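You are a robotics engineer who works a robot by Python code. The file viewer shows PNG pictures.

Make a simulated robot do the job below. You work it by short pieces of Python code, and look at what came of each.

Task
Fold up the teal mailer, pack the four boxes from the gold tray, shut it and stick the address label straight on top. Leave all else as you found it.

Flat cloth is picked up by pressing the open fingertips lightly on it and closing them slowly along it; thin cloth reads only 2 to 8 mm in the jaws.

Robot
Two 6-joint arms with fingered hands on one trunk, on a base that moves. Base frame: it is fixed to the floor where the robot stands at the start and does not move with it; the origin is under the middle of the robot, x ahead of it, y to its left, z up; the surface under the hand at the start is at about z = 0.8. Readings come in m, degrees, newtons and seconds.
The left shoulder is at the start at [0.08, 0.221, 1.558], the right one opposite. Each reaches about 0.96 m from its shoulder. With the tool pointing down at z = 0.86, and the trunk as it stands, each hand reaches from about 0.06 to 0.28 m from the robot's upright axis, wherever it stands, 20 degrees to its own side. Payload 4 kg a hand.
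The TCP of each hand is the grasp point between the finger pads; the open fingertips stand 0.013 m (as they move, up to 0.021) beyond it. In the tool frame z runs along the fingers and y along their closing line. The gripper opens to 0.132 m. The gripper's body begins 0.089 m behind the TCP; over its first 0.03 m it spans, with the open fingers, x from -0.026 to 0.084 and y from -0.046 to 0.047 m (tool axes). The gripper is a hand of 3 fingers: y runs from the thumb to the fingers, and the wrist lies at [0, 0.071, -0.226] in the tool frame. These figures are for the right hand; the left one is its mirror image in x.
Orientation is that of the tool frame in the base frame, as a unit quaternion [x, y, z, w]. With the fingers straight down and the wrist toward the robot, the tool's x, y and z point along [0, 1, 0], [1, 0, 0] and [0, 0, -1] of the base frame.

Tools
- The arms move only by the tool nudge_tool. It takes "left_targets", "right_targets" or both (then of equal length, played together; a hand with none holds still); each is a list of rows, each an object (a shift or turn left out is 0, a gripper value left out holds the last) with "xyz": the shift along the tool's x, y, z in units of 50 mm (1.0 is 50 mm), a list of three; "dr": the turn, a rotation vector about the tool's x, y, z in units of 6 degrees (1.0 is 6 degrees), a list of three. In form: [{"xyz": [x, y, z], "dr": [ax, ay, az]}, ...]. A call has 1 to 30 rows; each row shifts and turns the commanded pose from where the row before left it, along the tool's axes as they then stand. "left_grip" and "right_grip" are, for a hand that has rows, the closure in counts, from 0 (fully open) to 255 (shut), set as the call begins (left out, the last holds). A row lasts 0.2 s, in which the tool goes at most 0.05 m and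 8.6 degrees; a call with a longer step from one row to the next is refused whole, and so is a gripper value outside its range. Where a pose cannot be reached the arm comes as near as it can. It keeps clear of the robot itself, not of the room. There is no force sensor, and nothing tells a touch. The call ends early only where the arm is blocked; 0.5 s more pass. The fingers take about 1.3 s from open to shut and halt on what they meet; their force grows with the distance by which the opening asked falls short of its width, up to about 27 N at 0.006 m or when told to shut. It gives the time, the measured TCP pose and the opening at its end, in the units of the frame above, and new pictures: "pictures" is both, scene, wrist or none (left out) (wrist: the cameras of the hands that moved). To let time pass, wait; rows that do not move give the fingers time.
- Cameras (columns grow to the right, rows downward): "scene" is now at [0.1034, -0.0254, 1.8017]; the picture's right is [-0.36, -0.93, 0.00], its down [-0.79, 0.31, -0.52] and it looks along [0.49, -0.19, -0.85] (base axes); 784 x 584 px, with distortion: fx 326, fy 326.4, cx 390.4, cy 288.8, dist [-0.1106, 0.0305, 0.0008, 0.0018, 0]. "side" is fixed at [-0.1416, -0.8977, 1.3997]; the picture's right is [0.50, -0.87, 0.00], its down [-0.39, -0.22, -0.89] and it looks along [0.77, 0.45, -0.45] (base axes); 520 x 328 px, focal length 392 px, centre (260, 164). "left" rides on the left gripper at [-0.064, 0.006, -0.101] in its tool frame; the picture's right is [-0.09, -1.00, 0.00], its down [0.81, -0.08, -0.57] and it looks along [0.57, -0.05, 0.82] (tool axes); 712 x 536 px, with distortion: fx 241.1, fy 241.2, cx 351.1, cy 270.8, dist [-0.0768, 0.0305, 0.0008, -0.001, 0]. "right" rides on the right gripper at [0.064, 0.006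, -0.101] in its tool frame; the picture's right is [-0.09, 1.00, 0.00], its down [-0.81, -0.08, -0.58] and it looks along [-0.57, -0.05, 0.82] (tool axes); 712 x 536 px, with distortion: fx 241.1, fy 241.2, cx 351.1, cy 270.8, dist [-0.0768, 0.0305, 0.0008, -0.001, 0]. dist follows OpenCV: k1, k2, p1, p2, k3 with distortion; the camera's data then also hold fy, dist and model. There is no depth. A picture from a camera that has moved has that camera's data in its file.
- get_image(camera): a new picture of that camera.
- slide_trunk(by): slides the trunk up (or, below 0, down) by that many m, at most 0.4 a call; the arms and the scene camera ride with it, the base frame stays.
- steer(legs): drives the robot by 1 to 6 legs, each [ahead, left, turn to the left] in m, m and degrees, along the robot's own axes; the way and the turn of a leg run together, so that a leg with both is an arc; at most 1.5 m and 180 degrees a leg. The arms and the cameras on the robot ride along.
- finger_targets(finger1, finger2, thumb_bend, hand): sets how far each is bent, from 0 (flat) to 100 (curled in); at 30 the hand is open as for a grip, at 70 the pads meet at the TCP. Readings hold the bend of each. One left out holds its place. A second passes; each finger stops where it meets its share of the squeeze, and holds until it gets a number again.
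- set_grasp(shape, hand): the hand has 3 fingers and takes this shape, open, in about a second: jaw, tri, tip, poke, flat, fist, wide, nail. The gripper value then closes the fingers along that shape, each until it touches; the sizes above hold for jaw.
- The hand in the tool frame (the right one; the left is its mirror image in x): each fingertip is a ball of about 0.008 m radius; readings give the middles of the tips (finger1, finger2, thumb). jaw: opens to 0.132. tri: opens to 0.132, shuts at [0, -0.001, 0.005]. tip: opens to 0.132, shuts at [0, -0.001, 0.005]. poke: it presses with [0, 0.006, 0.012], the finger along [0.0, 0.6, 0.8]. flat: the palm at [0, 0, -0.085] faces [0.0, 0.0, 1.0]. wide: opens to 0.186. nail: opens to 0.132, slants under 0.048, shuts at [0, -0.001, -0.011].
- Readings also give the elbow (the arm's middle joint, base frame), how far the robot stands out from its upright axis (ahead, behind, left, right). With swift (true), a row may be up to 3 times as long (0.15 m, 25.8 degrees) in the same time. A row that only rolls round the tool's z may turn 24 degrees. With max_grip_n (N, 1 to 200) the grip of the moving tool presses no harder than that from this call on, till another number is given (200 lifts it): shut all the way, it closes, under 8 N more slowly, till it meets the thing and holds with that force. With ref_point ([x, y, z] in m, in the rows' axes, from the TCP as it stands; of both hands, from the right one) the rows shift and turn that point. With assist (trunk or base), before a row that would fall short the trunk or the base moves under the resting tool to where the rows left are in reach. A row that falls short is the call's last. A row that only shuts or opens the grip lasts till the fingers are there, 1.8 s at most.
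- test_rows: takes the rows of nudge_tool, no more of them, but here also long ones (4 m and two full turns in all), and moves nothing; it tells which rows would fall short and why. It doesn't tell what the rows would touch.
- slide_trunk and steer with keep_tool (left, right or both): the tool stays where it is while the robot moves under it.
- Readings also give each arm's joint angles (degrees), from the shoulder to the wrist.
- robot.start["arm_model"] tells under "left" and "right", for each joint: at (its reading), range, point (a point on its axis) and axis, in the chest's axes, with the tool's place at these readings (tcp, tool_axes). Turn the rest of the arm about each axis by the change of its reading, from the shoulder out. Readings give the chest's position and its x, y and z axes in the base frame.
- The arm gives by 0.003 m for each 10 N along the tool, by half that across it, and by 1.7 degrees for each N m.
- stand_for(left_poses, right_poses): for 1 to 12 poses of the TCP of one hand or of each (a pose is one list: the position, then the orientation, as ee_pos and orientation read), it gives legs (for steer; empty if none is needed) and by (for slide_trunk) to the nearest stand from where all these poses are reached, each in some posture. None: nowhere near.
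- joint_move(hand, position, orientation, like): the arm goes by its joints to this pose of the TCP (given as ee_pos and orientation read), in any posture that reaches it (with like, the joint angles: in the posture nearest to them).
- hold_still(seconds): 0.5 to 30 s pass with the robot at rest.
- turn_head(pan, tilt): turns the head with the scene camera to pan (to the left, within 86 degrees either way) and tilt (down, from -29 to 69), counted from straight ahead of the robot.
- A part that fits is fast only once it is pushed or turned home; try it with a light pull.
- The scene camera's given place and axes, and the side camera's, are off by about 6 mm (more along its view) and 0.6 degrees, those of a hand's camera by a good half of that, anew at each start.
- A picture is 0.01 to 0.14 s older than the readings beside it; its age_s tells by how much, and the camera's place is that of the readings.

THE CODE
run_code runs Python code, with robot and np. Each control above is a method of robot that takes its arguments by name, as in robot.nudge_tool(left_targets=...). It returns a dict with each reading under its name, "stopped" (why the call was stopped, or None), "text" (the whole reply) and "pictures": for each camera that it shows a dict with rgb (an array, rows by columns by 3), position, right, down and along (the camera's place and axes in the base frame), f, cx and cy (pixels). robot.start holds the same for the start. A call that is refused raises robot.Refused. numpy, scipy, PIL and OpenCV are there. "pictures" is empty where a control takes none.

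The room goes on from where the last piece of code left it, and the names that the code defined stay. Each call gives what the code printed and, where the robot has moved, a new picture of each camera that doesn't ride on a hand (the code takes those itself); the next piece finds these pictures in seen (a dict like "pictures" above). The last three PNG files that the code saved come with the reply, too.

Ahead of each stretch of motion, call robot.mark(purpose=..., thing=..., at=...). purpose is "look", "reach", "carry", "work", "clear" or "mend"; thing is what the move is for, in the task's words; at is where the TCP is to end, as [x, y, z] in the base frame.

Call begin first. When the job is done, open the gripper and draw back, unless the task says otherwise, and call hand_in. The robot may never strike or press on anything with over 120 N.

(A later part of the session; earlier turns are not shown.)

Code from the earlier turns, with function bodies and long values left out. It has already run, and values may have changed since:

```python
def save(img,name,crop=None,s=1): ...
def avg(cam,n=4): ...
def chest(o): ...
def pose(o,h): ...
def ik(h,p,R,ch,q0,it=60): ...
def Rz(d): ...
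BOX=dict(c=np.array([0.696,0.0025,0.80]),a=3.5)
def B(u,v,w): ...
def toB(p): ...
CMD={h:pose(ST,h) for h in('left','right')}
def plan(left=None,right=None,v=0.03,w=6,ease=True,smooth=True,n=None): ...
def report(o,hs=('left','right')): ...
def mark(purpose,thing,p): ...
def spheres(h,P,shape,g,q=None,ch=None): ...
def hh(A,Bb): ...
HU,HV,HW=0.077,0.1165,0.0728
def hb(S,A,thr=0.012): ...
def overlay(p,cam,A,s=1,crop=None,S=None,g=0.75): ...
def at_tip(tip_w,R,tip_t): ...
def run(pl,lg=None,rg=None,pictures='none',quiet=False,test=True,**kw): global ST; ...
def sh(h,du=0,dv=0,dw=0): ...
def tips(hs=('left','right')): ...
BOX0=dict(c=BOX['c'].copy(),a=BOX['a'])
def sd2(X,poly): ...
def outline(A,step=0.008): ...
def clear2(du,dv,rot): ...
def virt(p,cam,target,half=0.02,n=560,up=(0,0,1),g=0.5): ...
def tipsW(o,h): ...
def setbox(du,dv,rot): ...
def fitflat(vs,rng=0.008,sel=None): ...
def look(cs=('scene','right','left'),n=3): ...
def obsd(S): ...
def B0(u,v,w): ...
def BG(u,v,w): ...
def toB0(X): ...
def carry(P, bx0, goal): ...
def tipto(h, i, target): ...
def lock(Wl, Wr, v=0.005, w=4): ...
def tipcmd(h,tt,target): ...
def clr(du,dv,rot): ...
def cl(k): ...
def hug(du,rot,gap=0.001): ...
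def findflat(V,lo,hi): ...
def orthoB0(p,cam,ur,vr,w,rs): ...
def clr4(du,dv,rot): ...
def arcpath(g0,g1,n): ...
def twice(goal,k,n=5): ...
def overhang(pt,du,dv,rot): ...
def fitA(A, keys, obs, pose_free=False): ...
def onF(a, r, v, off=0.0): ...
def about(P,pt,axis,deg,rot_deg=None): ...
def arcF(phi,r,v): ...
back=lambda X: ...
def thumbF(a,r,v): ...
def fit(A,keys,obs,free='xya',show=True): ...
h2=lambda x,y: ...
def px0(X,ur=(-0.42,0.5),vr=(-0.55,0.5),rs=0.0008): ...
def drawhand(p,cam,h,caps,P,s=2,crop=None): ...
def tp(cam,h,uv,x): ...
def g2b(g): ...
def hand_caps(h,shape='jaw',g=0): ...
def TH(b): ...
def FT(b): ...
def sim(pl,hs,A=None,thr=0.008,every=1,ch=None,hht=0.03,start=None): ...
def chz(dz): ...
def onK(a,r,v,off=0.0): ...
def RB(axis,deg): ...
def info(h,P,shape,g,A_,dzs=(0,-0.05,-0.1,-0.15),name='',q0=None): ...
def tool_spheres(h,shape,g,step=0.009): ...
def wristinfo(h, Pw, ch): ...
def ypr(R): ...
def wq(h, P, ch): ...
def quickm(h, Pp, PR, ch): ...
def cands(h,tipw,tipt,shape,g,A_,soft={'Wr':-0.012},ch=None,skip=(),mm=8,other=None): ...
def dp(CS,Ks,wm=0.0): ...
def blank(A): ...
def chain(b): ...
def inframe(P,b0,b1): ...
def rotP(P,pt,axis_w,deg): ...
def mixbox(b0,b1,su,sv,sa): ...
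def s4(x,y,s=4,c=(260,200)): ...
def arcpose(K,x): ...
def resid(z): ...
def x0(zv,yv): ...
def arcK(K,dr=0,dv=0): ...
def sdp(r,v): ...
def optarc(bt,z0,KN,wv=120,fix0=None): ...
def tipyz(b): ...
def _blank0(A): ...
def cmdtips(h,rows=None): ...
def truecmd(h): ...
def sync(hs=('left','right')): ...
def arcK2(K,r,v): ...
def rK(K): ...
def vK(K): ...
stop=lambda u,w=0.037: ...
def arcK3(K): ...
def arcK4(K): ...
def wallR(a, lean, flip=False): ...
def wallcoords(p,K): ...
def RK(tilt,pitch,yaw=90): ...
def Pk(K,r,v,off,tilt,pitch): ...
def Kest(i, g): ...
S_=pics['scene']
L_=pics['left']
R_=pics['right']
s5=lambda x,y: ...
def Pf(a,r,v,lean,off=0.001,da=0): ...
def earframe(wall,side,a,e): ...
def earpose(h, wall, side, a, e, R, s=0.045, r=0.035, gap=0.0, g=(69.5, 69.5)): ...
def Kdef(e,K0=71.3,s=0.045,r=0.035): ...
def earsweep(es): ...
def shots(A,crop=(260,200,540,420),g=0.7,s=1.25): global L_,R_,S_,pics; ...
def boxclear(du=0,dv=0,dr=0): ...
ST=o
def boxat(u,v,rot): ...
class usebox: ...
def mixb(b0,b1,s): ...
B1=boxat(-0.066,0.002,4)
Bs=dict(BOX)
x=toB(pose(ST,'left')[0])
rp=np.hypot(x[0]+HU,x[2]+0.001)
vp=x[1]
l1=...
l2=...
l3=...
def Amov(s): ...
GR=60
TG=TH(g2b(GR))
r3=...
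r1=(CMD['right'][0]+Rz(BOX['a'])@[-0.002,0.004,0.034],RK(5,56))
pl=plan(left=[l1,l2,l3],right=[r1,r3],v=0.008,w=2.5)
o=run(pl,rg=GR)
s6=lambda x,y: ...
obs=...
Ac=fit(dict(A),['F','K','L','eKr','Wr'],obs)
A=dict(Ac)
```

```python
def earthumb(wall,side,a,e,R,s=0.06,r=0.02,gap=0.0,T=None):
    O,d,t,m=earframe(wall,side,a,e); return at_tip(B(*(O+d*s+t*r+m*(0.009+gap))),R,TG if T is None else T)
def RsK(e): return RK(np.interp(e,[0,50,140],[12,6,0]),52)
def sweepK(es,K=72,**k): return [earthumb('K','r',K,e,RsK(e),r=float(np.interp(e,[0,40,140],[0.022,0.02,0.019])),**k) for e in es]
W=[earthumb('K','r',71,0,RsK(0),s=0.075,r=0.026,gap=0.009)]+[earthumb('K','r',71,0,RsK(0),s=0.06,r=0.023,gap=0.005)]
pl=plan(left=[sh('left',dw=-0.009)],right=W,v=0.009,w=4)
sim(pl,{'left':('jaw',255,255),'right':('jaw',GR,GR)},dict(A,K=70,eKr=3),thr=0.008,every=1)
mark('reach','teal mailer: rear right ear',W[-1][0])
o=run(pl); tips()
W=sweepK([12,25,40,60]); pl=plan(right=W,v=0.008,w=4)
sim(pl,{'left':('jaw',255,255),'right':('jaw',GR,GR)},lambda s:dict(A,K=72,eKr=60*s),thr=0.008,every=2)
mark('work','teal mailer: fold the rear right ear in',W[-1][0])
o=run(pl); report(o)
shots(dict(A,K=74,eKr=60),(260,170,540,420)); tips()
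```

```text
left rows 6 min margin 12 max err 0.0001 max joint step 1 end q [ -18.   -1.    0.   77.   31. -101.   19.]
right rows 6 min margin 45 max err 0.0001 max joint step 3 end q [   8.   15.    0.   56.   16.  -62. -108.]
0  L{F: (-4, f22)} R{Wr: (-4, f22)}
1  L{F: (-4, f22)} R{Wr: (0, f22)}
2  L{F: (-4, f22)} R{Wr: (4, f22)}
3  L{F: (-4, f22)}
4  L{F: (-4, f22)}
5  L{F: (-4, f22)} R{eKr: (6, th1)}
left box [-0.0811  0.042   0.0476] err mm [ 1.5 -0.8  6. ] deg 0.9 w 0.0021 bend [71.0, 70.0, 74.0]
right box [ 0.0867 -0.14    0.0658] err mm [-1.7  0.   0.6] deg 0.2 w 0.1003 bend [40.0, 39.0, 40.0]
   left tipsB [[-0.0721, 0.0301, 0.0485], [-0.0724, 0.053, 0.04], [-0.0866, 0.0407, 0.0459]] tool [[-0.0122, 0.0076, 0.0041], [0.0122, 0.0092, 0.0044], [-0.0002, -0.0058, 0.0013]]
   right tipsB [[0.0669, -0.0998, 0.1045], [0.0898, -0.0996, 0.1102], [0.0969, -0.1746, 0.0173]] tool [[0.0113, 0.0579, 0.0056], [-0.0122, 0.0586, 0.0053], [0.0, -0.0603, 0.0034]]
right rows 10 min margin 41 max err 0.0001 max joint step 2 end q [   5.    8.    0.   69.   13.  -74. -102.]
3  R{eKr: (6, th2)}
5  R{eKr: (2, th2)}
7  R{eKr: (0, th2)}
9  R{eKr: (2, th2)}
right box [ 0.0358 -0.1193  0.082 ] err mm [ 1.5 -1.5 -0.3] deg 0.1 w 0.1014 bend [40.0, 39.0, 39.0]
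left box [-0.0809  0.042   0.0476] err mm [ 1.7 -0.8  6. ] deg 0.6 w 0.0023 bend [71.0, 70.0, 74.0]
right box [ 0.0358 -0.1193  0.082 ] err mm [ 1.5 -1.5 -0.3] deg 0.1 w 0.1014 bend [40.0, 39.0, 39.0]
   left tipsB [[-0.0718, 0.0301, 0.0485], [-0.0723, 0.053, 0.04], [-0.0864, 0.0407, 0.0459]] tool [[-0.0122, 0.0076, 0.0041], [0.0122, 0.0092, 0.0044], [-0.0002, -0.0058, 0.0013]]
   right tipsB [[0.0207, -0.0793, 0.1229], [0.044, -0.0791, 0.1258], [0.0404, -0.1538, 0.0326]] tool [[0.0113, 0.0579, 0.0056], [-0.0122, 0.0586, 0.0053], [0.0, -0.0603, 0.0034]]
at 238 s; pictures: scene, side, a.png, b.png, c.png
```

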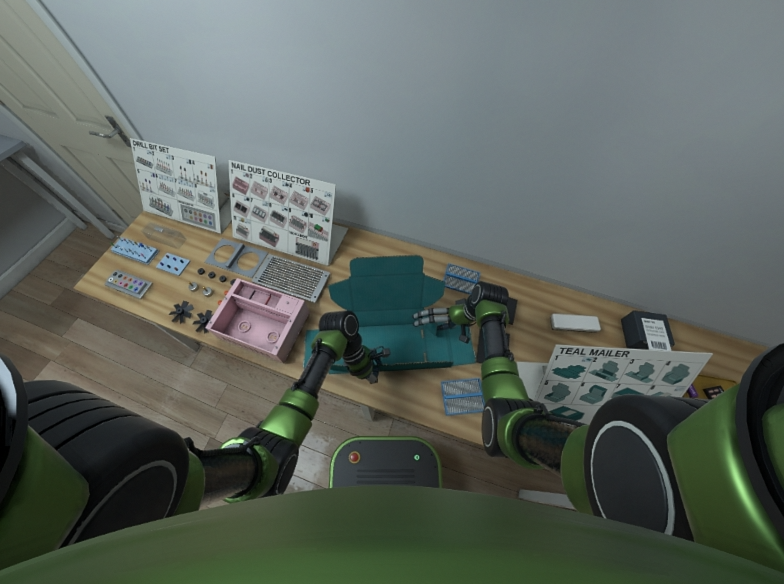

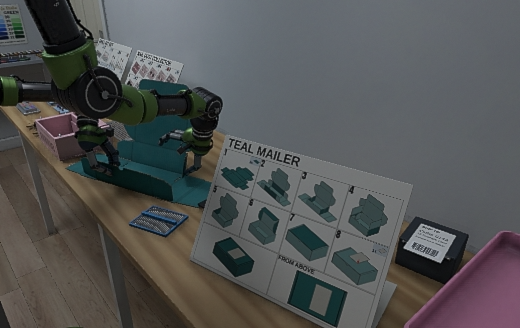

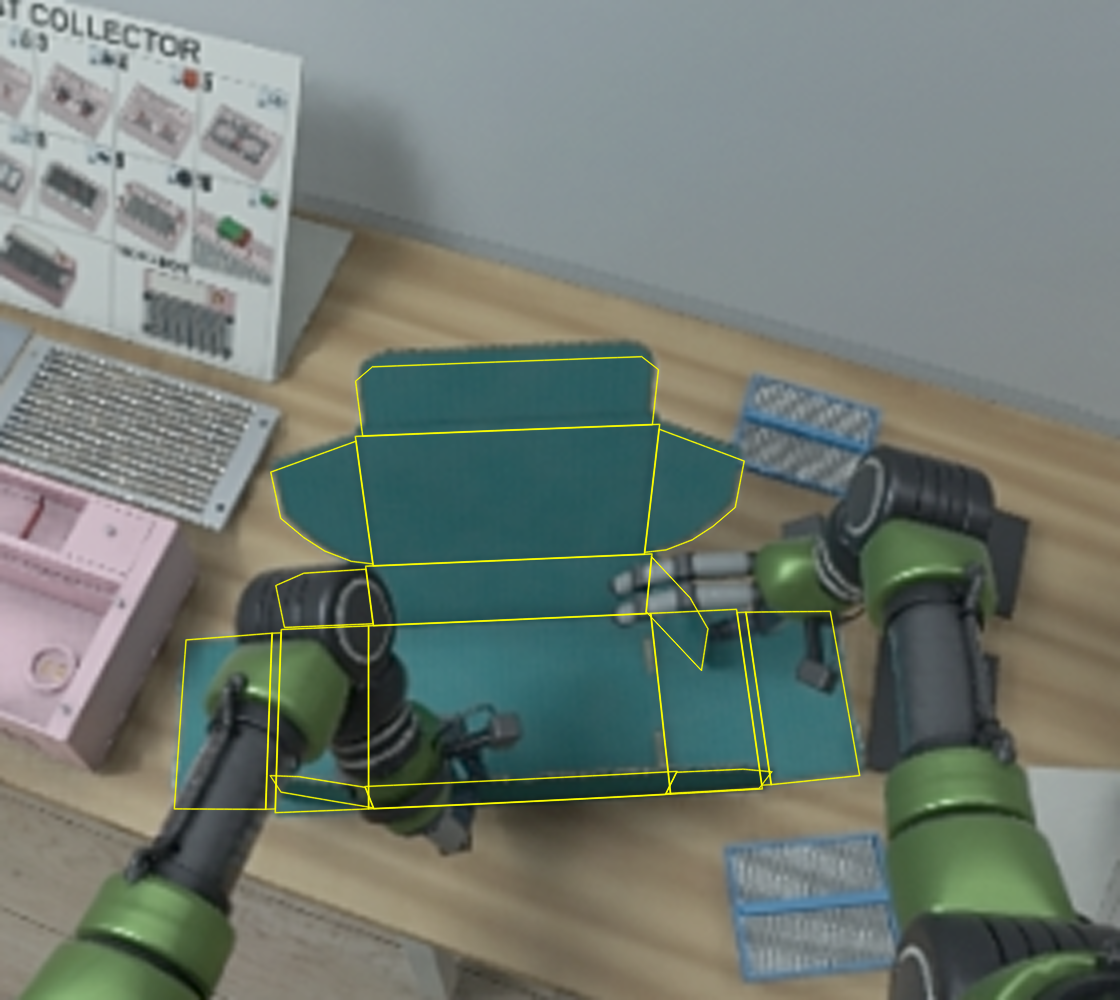

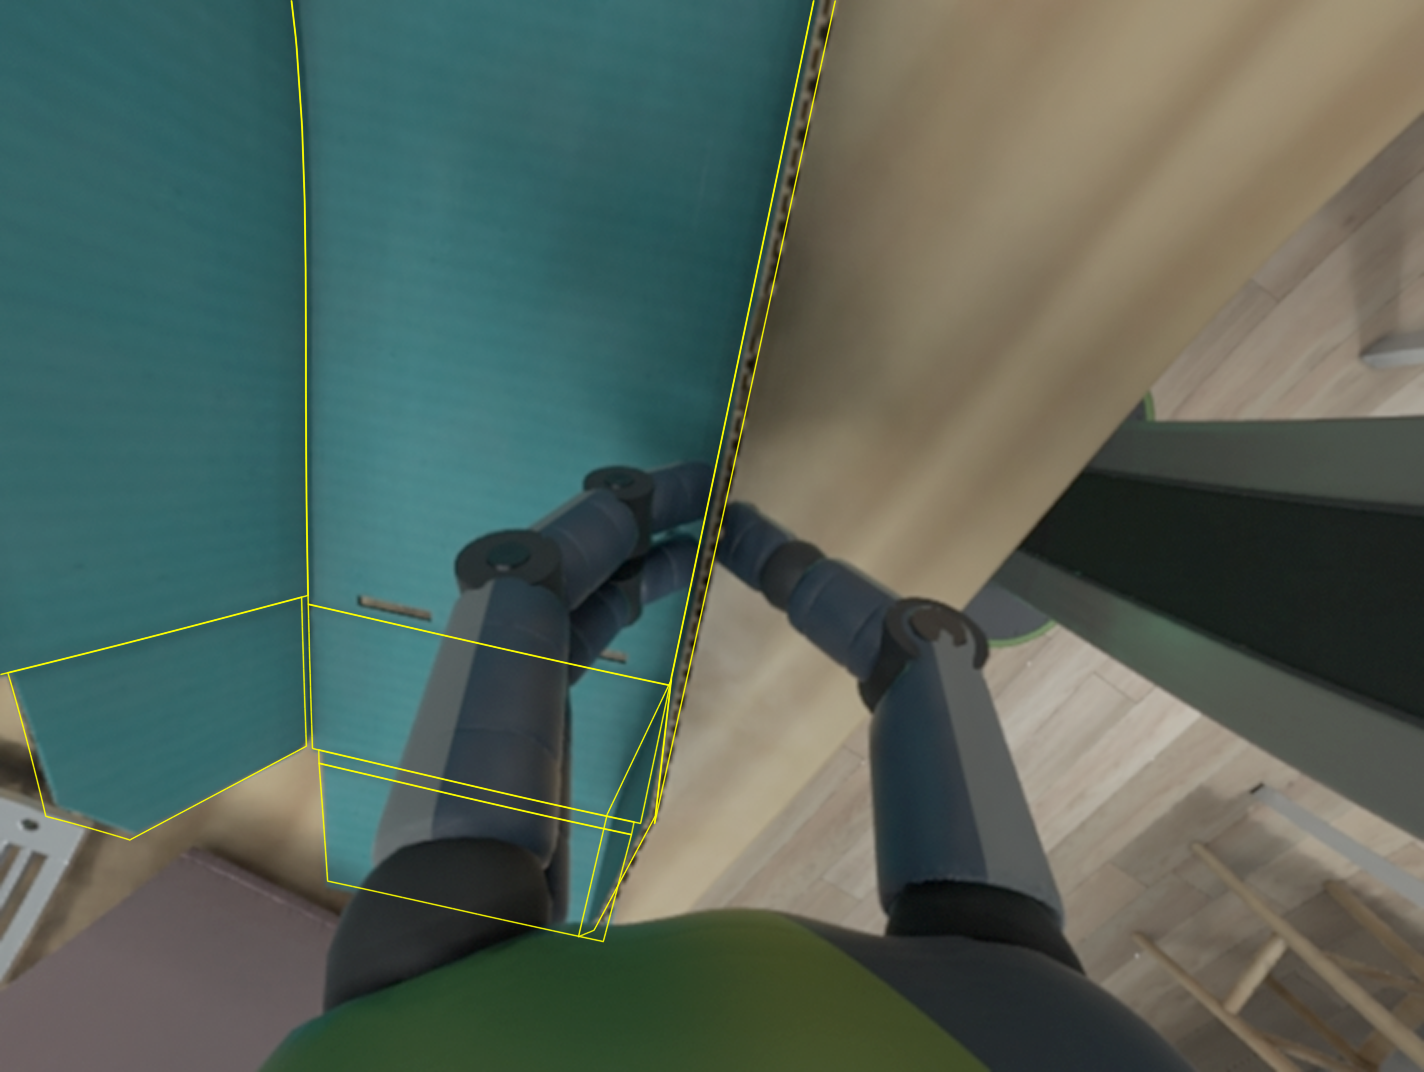

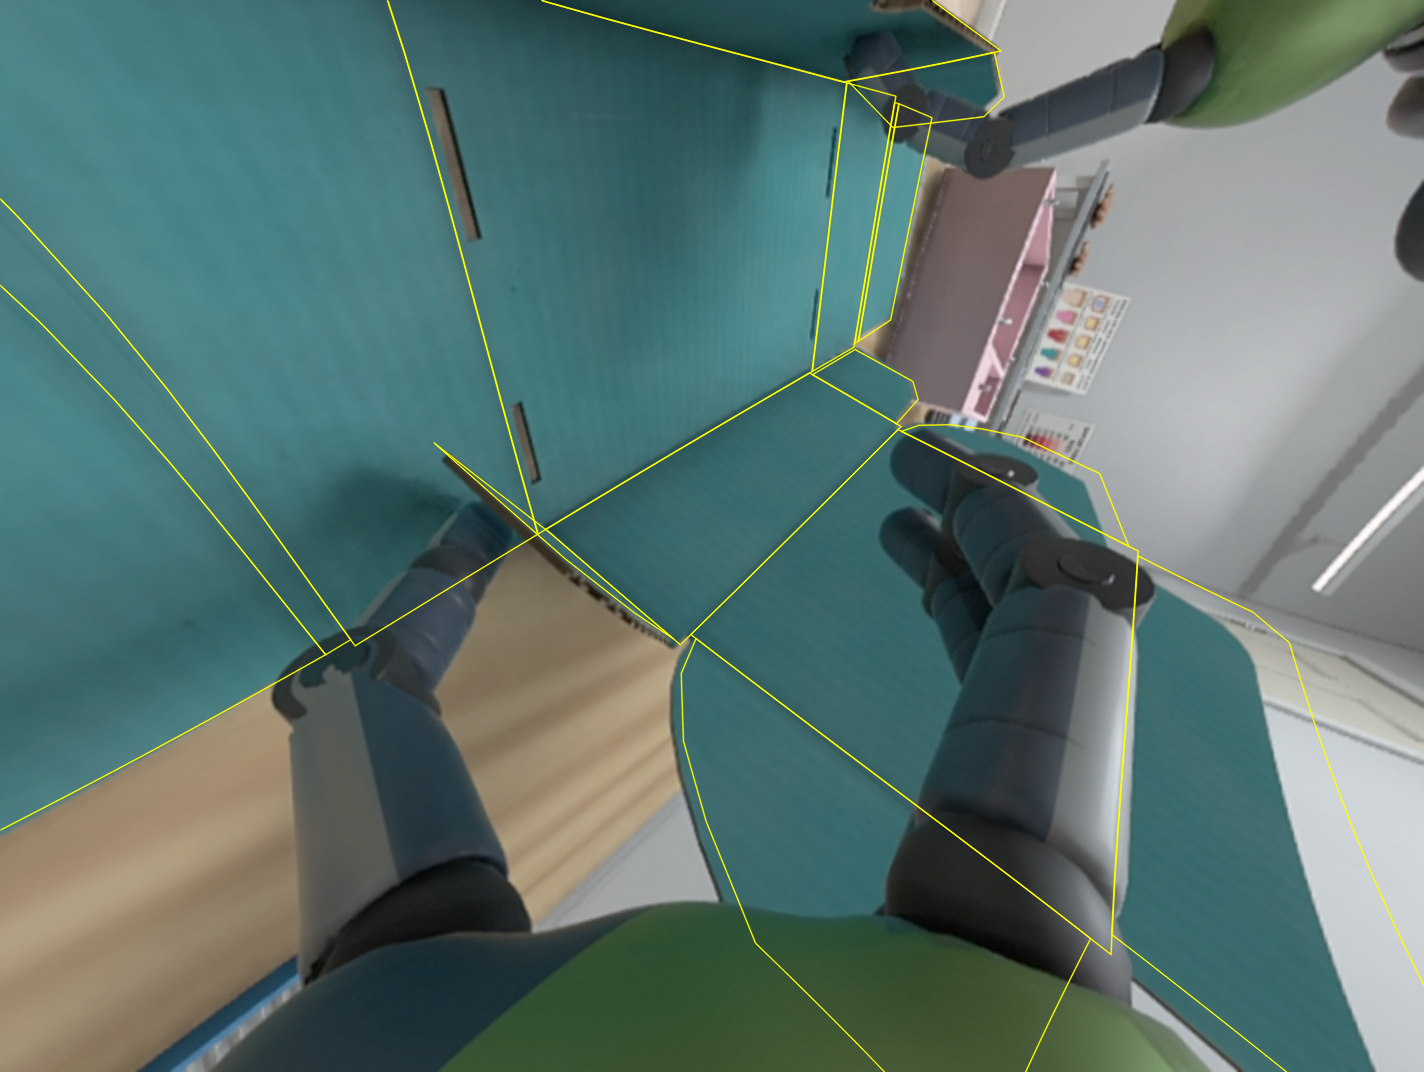

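```python
W=sweepK([75,90,105,120,135],K=72,s=0.058); pl=plan(right=W,v=0.009,w=4)
sim(pl,{'left':('jaw',255,255),'right':('jaw',GR,GR)},lambda s:dict(A,K=71,eKr=60+75*s),thr=0.008,every=2)
o=run(pl); report(o)
shots(dict(A,K=70,L=2,Wr=6,eKr=135),(260,170,540,420)); tips()
```

```text
right rows 10 min margin 38 max err 0.0001 max joint step 1 end q [ -5.  11.   0.  65.  12. -76. -91.]
1  R{eKr: (4, th2)}
3  R{eKr: (2, th2)}
5  R{eKr: (-1, th2)}
7  R{eKr: (-2, th2)}
9  R{eKr: (1, th2)}
right box [ 0.0382 -0.0451  0.0811] err mm [-0.3  0.3 -0.7] deg 0.4 w 0.1001 bend [40.0, 39.0, 40.0]
left box [-0.0809  0.0421  0.0475] err mm [ 1.7 -0.7  5.9] deg 0.6 w 0.0023 bend [71.0, 70.0, 74.0]
right box [ 0.0382 -0.0451  0.0811] err mm [-0.3  0.3 -0.7] deg 0.4 w 0.1001 bend [40.0, 39.0, 40.0]
   left tipsB [[-0.0718, 0.0302, 0.0484], [-0.0723, 0.0531, 0.0399], [-0.0864, 0.0408, 0.0458]] tool [[-0.0122, 0.0076, 0.0041], [0.0122, 0.0092, 0.0044], [-0.0002, -0.0058, 0.0013]]
   right tipsB [[0.0267, -0.0047, 0.1229], [0.0501, -0.0046, 0.1239], [0.0386, -0.0798, 0.0316]] tool [[0.0113, 0.0579, 0.0056], [-0.0122, 0.0586, 0.0053], [0.0, -0.0603, 0.0034]]
at 241 s; pictures: scene, side, a.png, b.png, c.png
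```

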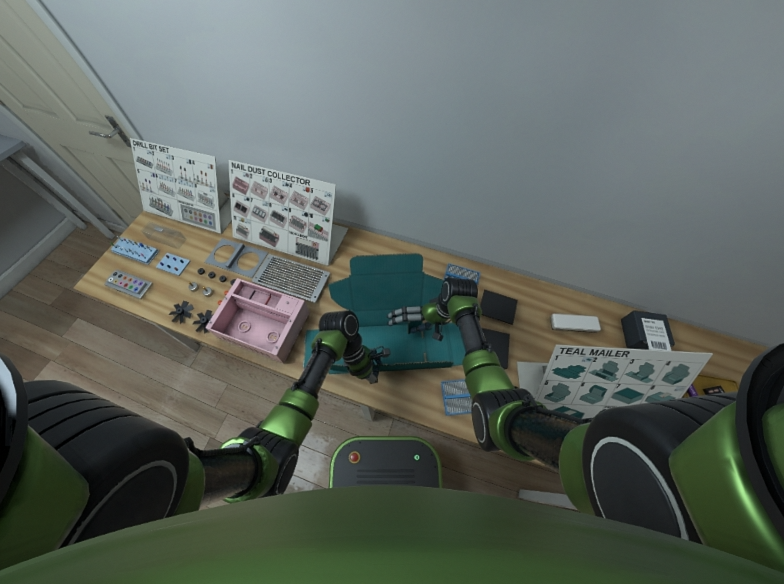

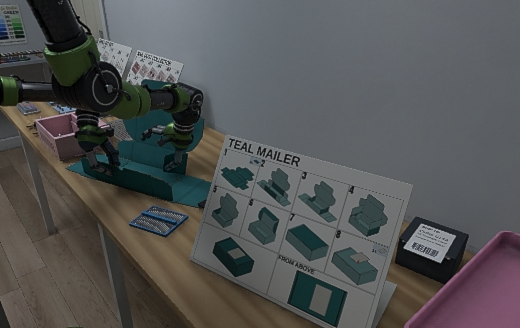

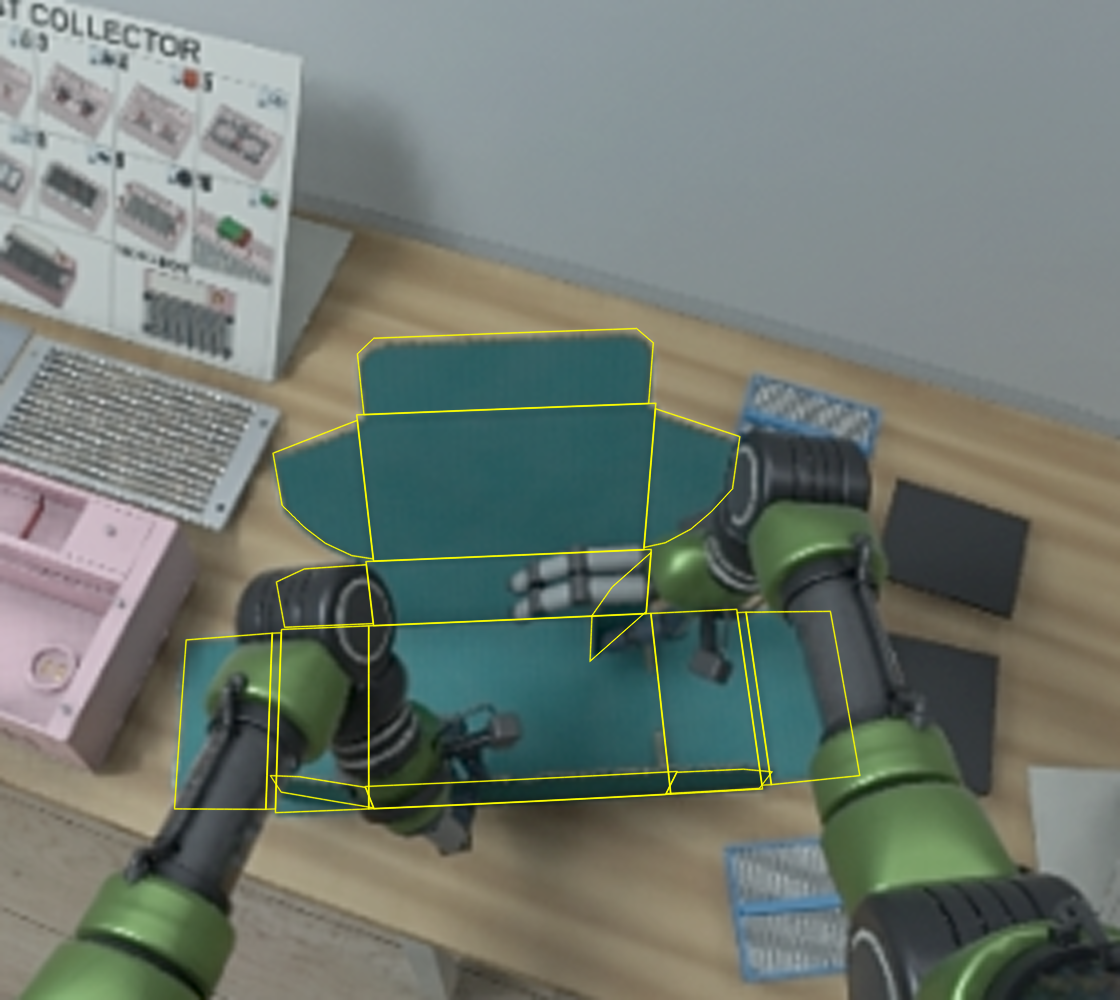

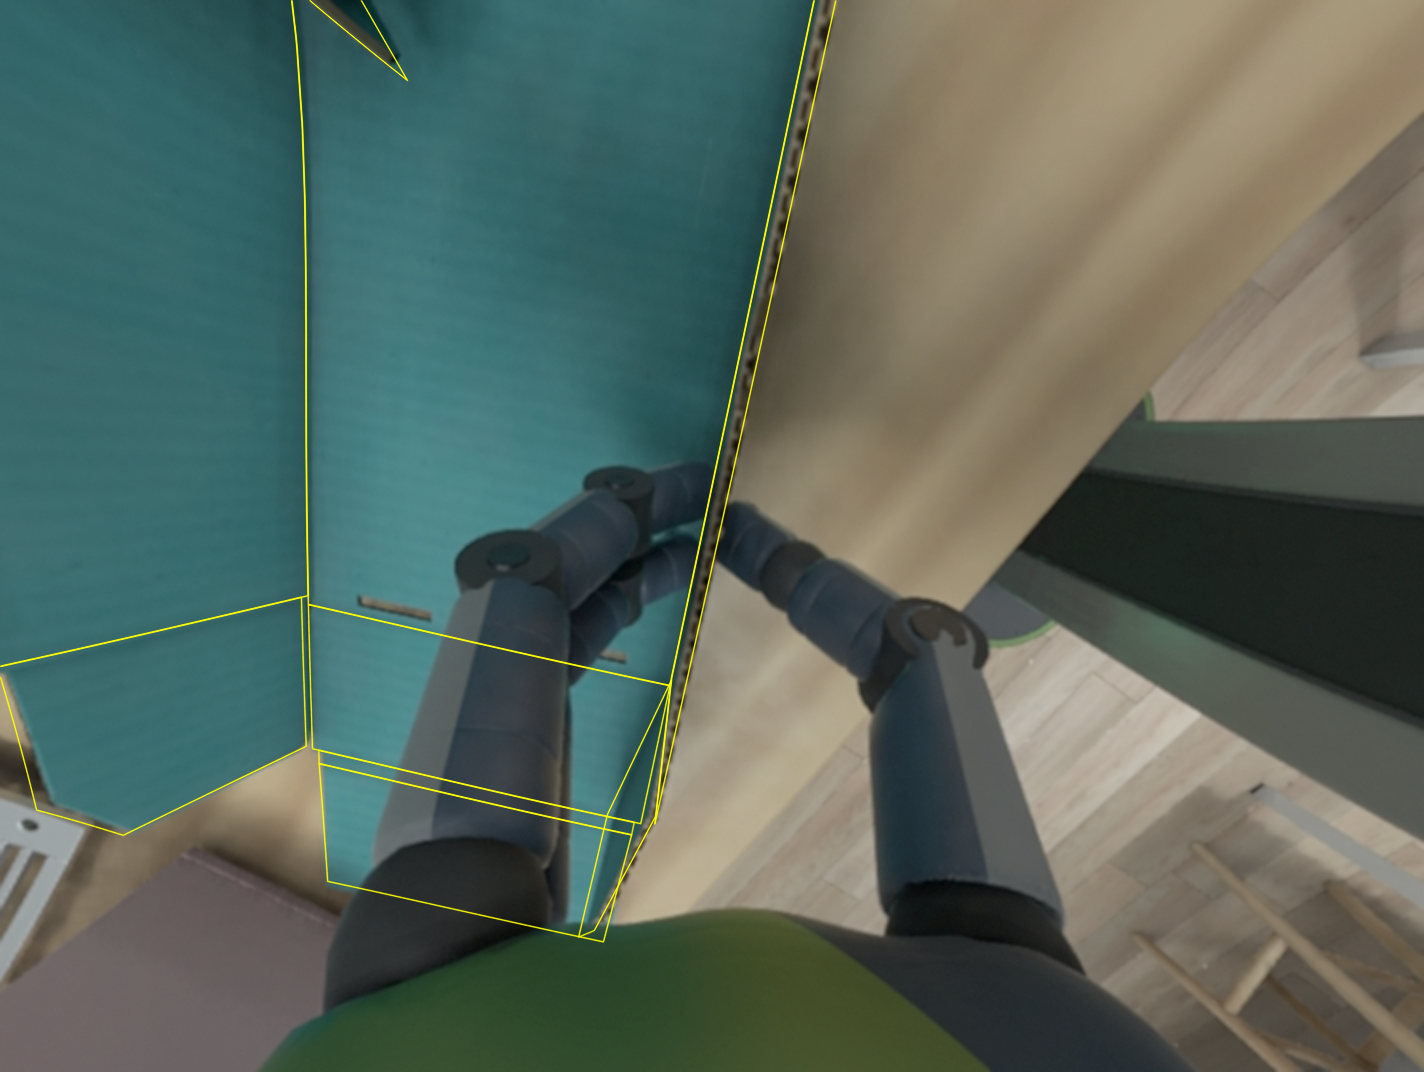

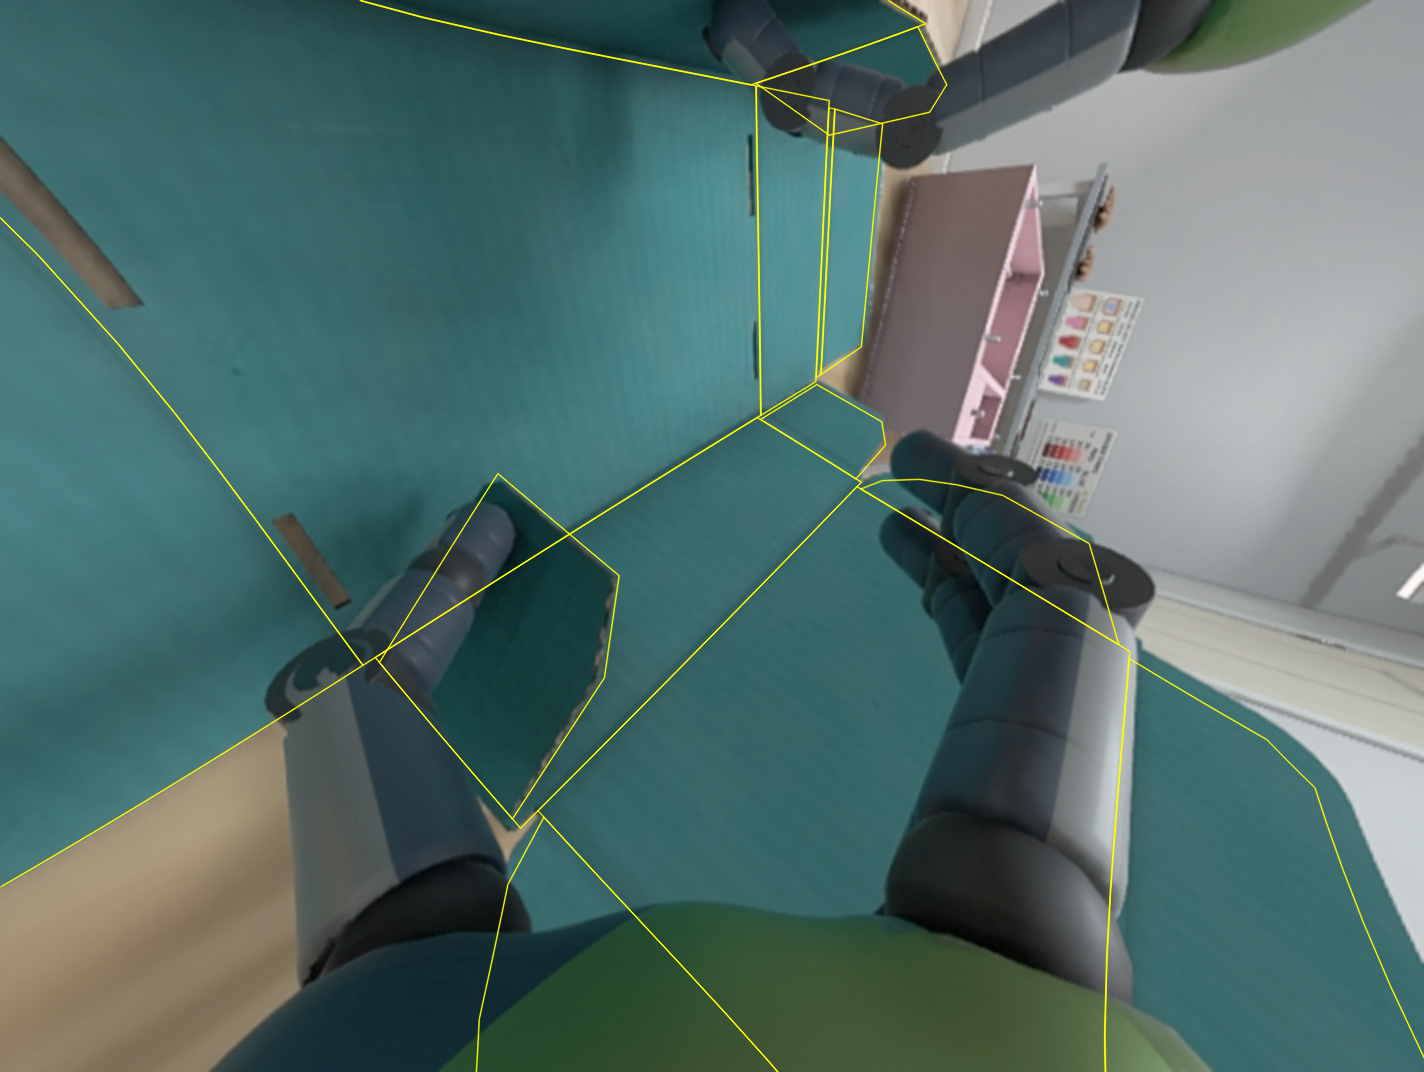

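```python
W=[earthumb('K','r',72,e,RK(0,52,y),s=0.058,r=0.019) for e,y in((143,87),(151,84))]; pl=plan(right=W,v=0.006,w=3)
sim(pl,{'left':('jaw',255,255),'right':('jaw',GR,GR)},lambda s:dict(A,K=71,eKr=135+16*s),thr=0.006,every=1)
o=run(pl); report(o)
shots(dict(A,K=71,L=2,Wr=6,eKr=151),(260,170,540,420)); tips()
```

```text
right rows 4 min margin 39 max err 0.0002 max joint step 2 end q [ -6.  11.   0.  64.  12. -74. -84.]
0  R{eKr: (1, th2)}
1  R{eKr: (1, th2)}
2  R{eKr: (0, th2)}
3  R{eKr: (0, th2)}
right box [ 0.0515 -0.0324  0.0786] err mm [-1.6  1.4  0.3] deg 0.3 w 0.1 bend [40.0, 39.0, 40.0]
left box [-0.0809  0.0421  0.0475] err mm [ 1.7 -0.7  5.9] deg 0.6 w 0.0023 bend [71.0, 70.0, 74.0]
right box [ 0.0515 -0.0324  0.0786] err mm [-1.6  1.4  0.3] deg 0.3 w 0.1 bend [40.0, 39.0, 40.0]
   left tipsB [[-0.0718, 0.0302, 0.0484], [-0.0723, 0.0532, 0.0399], [-0.0864, 0.0408, 0.0458]] tool [[-0.0122, 0.0076, 0.0041], [0.0122, 0.0092, 0.0044], [-0.0002, -0.0058, 0.0013]]
   right tipsB [[0.0446, 0.0086, 0.1207], [0.068, 0.0064, 0.1214], [0.0478, -0.0667, 0.029]] tool [[0.0113, 0.0579, 0.0056], [-0.0122, 0.0586, 0.0053], [0.0, -0.0603, 0.0034]]
at 243 s; pictures: scene, side, a.png, b.png, c.png
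```

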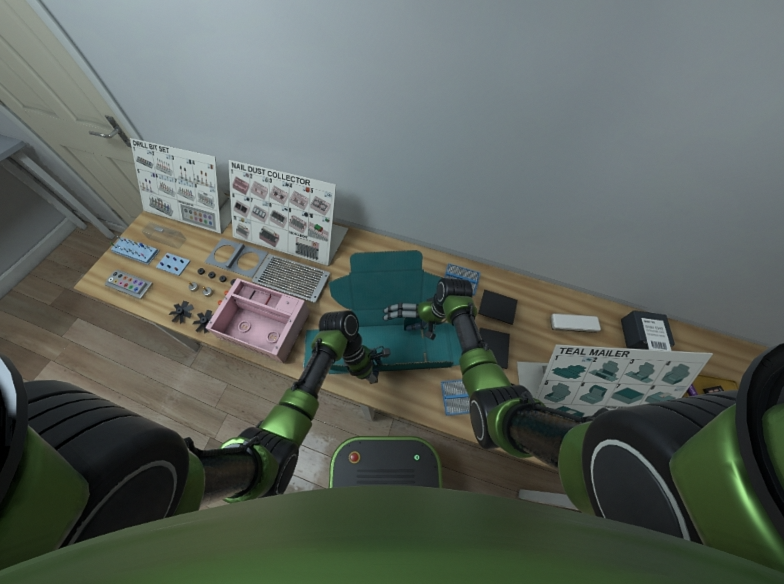

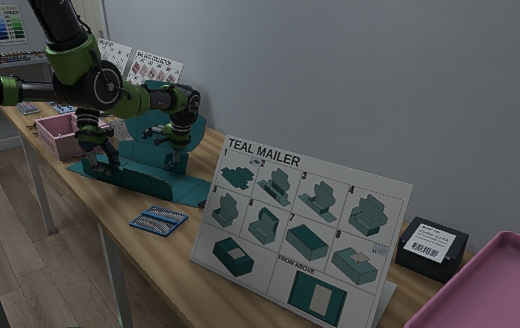

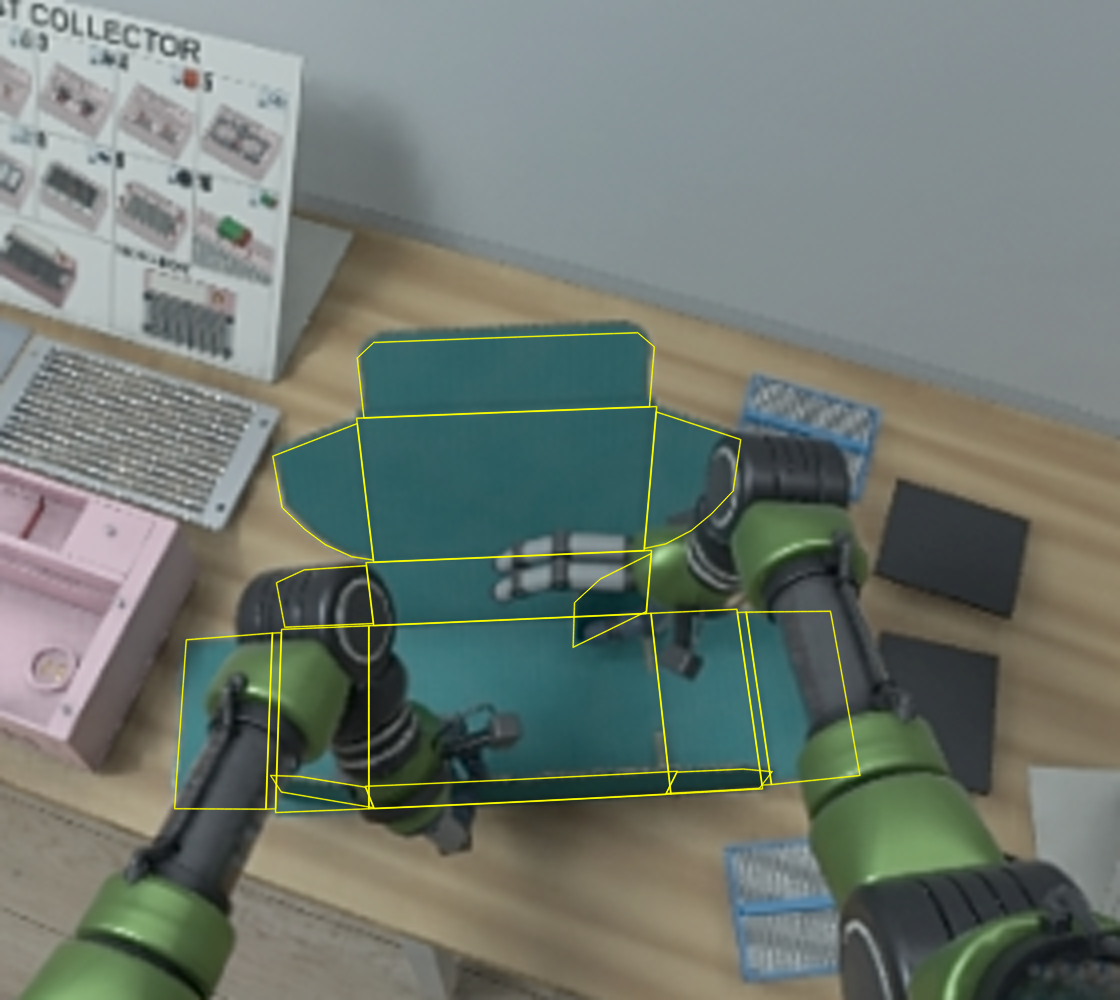

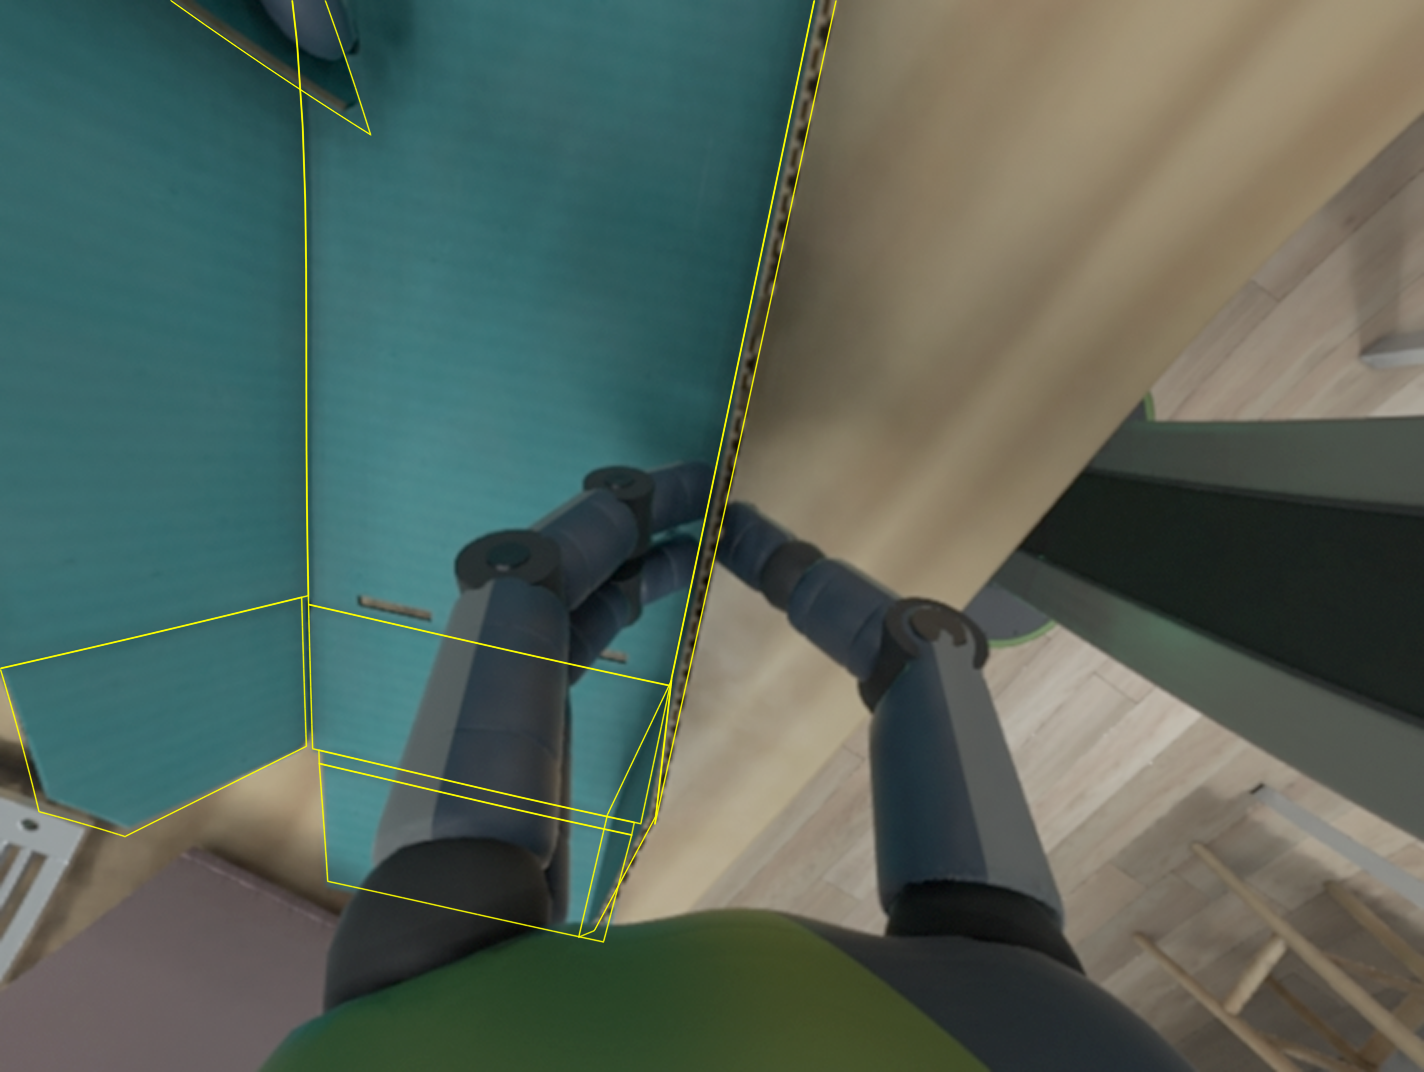

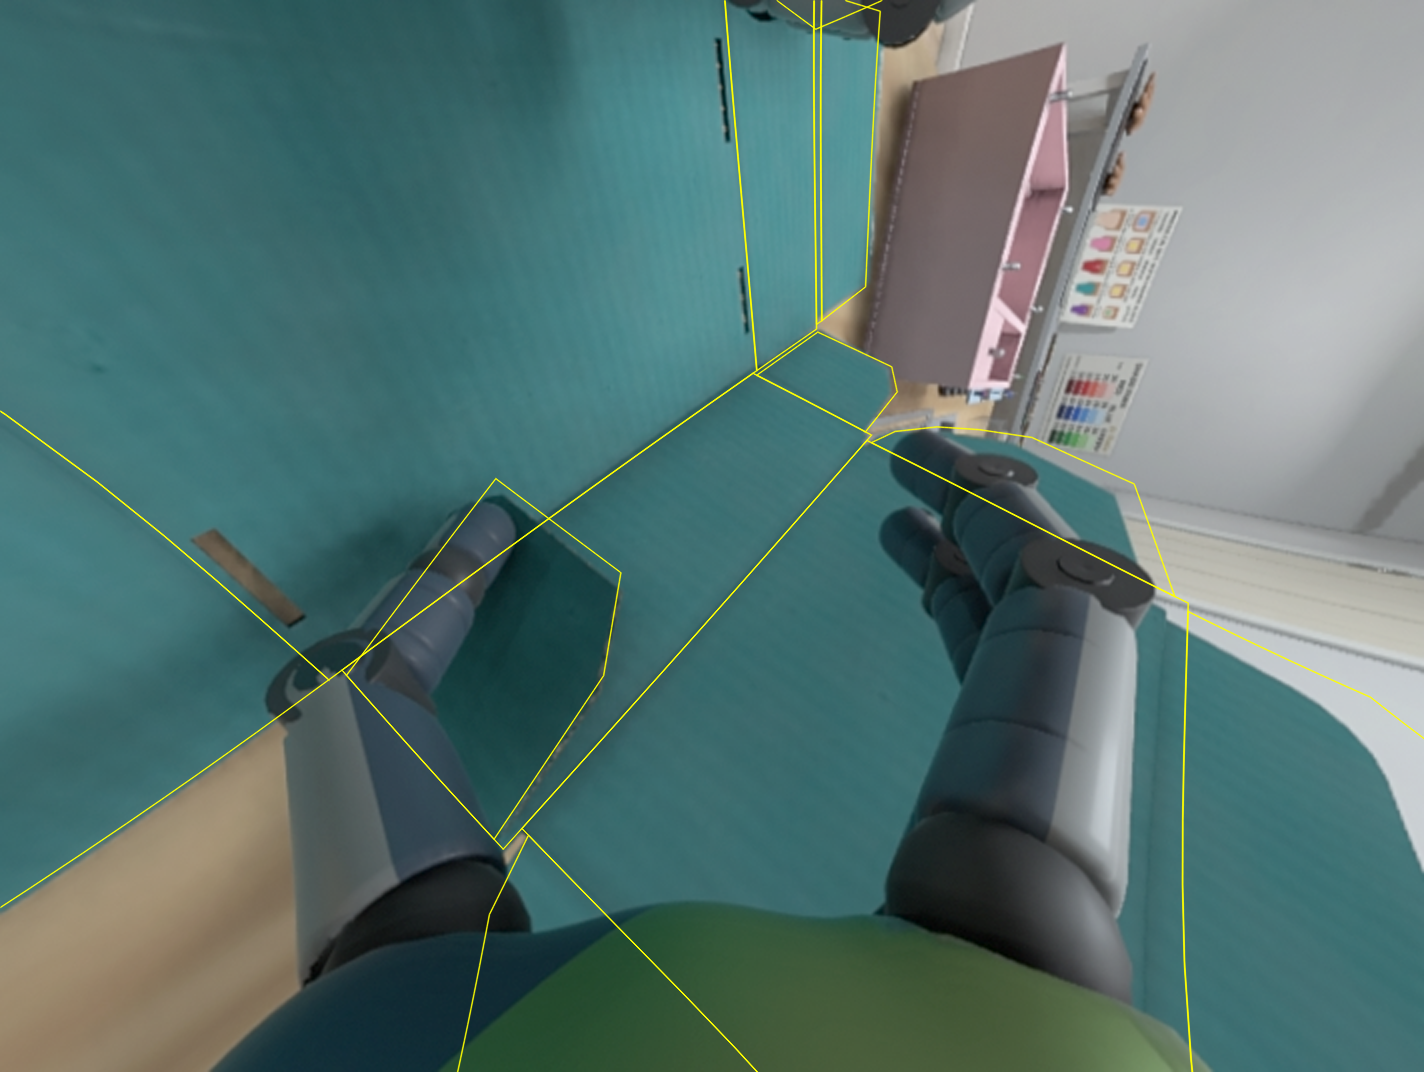

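```python
A.update(K=71,L=2,Wr=6,eKr=85,F=87,eFr=0)
def RsF(e): return RK(np.interp(e,[0,50,110,157],[0,-2,-14,-20]),np.interp(e,[0,60,157],[54,56,64]),np.interp(e,[0,110,157],[90,90,93]))
W1=[earthumb('K','r',72,120,RK(0,52,88),s=0.052,r=0.019),earthumb('K','r',72,78,RK(0,52),s=0.055,r=0.019),at_tip(B(-0.035,-0.195,0.026),RK(0,53),TG),at_tip(B(-0.08,-0.209,0.023),RK(0,54),TG),at_tip(B(-0.098,-0.196,0.021),RK(0,54),TG),earthumb('F','r',87,0,RsF(0),s=0.06,r=0.021,gap=0.004)]
pl1=plan(right=W1,v=0.014,w=4)
sim(pl1,{'left':('jaw',255,255),'right':('jaw',GR,GR)},lambda s:dict(A,eKr=max(85,151-190*s)),thr=0.006,every=1)
W2=[earthumb('F','r',87,e,RsF(e),s=0.056,r=0.021) for e in(12,30,50,70,90,110,130,145,156)]
for e,P in zip((12,30,50,70,90,110,130,145,156),W2):
    S=spheres('right',P,'jaw',GR,ik('right',*P,chest(ST),np.array(ST['right_joint angles']),200)[0]); print(e,hb(S,dict(A,eFr=e),0.012),obsd(S),hh(S,spheres('left',CMD['left'],'jaw',255,ST['left_joint angles'])))
```

```text
right rows 22 min margin 33 max err 0.0002 max joint step 2 end q [  14.   -7.    0.   83.   13.  -81. -110.]
0  R{eKr: (-1, th2)}
1  R{eKr: (-1, th2)}
2  R{eKr: (0, th2)}
3  R{eKr: (2, th2)}
4  R{eKr: (6, th2)}
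18  R{filtF: (15, th2)}
19  R{filtF: (15, th2)}
20  R{filtF: (16, th2)}
21  R{eFr: (6, th2)}
12 {'eFr': (2, 'th2')} {} (0.1018, 'f12', 'cam')
30 {'eFr': (2, 'th2')} {} (0.0992, 'f12', 'cam')
50 {'eFr': (2, 'th2')} {} (0.0938, 'f12', 'cam')
70 {'eFr': (1, 'th2')} {} (0.0884, 'f12', 'cam')
90 {'eFr': (1, 'th2')} {} (0.0828, 'f12', 'cam')
110 {'eFr': (1, 'th2')} {} (0.0762, 'f12', 'cam')
130 {'eFr': (0, 'th2')} {} (0.0654, 'f12', 'cam')
145 {'eFr': (0, 'th2')} {} (0.0564, 'f12', 'cam')
156 {'eFr': (0, 'th2')} {} (0.0496, 'f12', 'cam')
at 243 s; pictures: none, as the robot has not moved
```

```python
mark('reach','teal mailer: front right ear',W1[-1][0])
o=run(pl1)
pR=avg('right',2)
W2=[earthumb('F','r',87,e,RsF(e),s=0.056,r=0.021) for e in(12,30,50,70,90,110,130,150)]
mark('work','teal mailer: fold the front right ear in',W2[-1][0])
o=run(plan(right=W2,v=0.009,w=4)); report(o)
shots(dict(A,eFr=150),(260,170,540,420)); tips()
save(np.hstack([overlay(pR,'right',A,1.25),overlay(L_,'left',dict(A,eFr=150),1.25)]),'b.png')
```

```text
right box [-0.0914 -0.1429  0.0688] err mm [ 0.7 -1.1 -1.9] deg 0.4 w 0.1 bend [40.0, 39.0, 40.0]
right box [-0.0255 -0.0473  0.0747] err mm [ 0.8 -0.8 -0.4] deg 0.2 w 0.1 bend [40.0, 39.0, 40.0]
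left box [-0.0806  0.0421  0.0475] err mm [ 2.  -0.8  5.9] deg 0.8 w 0.0023 bend [71.0, 70.0, 74.0]
right box [-0.0255 -0.0473  0.0747] err mm [ 0.8 -0.8 -0.4] deg 0.2 w 0.1 bend [40.0, 39.0, 40.0]
   left tipsB [[-0.0715, 0.0302, 0.0484], [-0.072, 0.0531, 0.0399], [-0.0861, 0.0408, 0.0458]] tool [[-0.0122, 0.0076, 0.0041], [0.0122, 0.0092, 0.0044], [-0.0002, -0.0058, 0.0013]]
   right tipsB [[-0.0214, -0.0168, 0.1253], [0.0011, -0.0157, 0.1183], [-0.0423, -0.0698, 0.0221]] tool [[0.0113, 0.0579, 0.0056], [-0.0122, 0.0586, 0.0053], [-0.0003, -0.0594, 0.0047]]
at 252 s; pictures: scene, side, a.png, c.png, b.png
```

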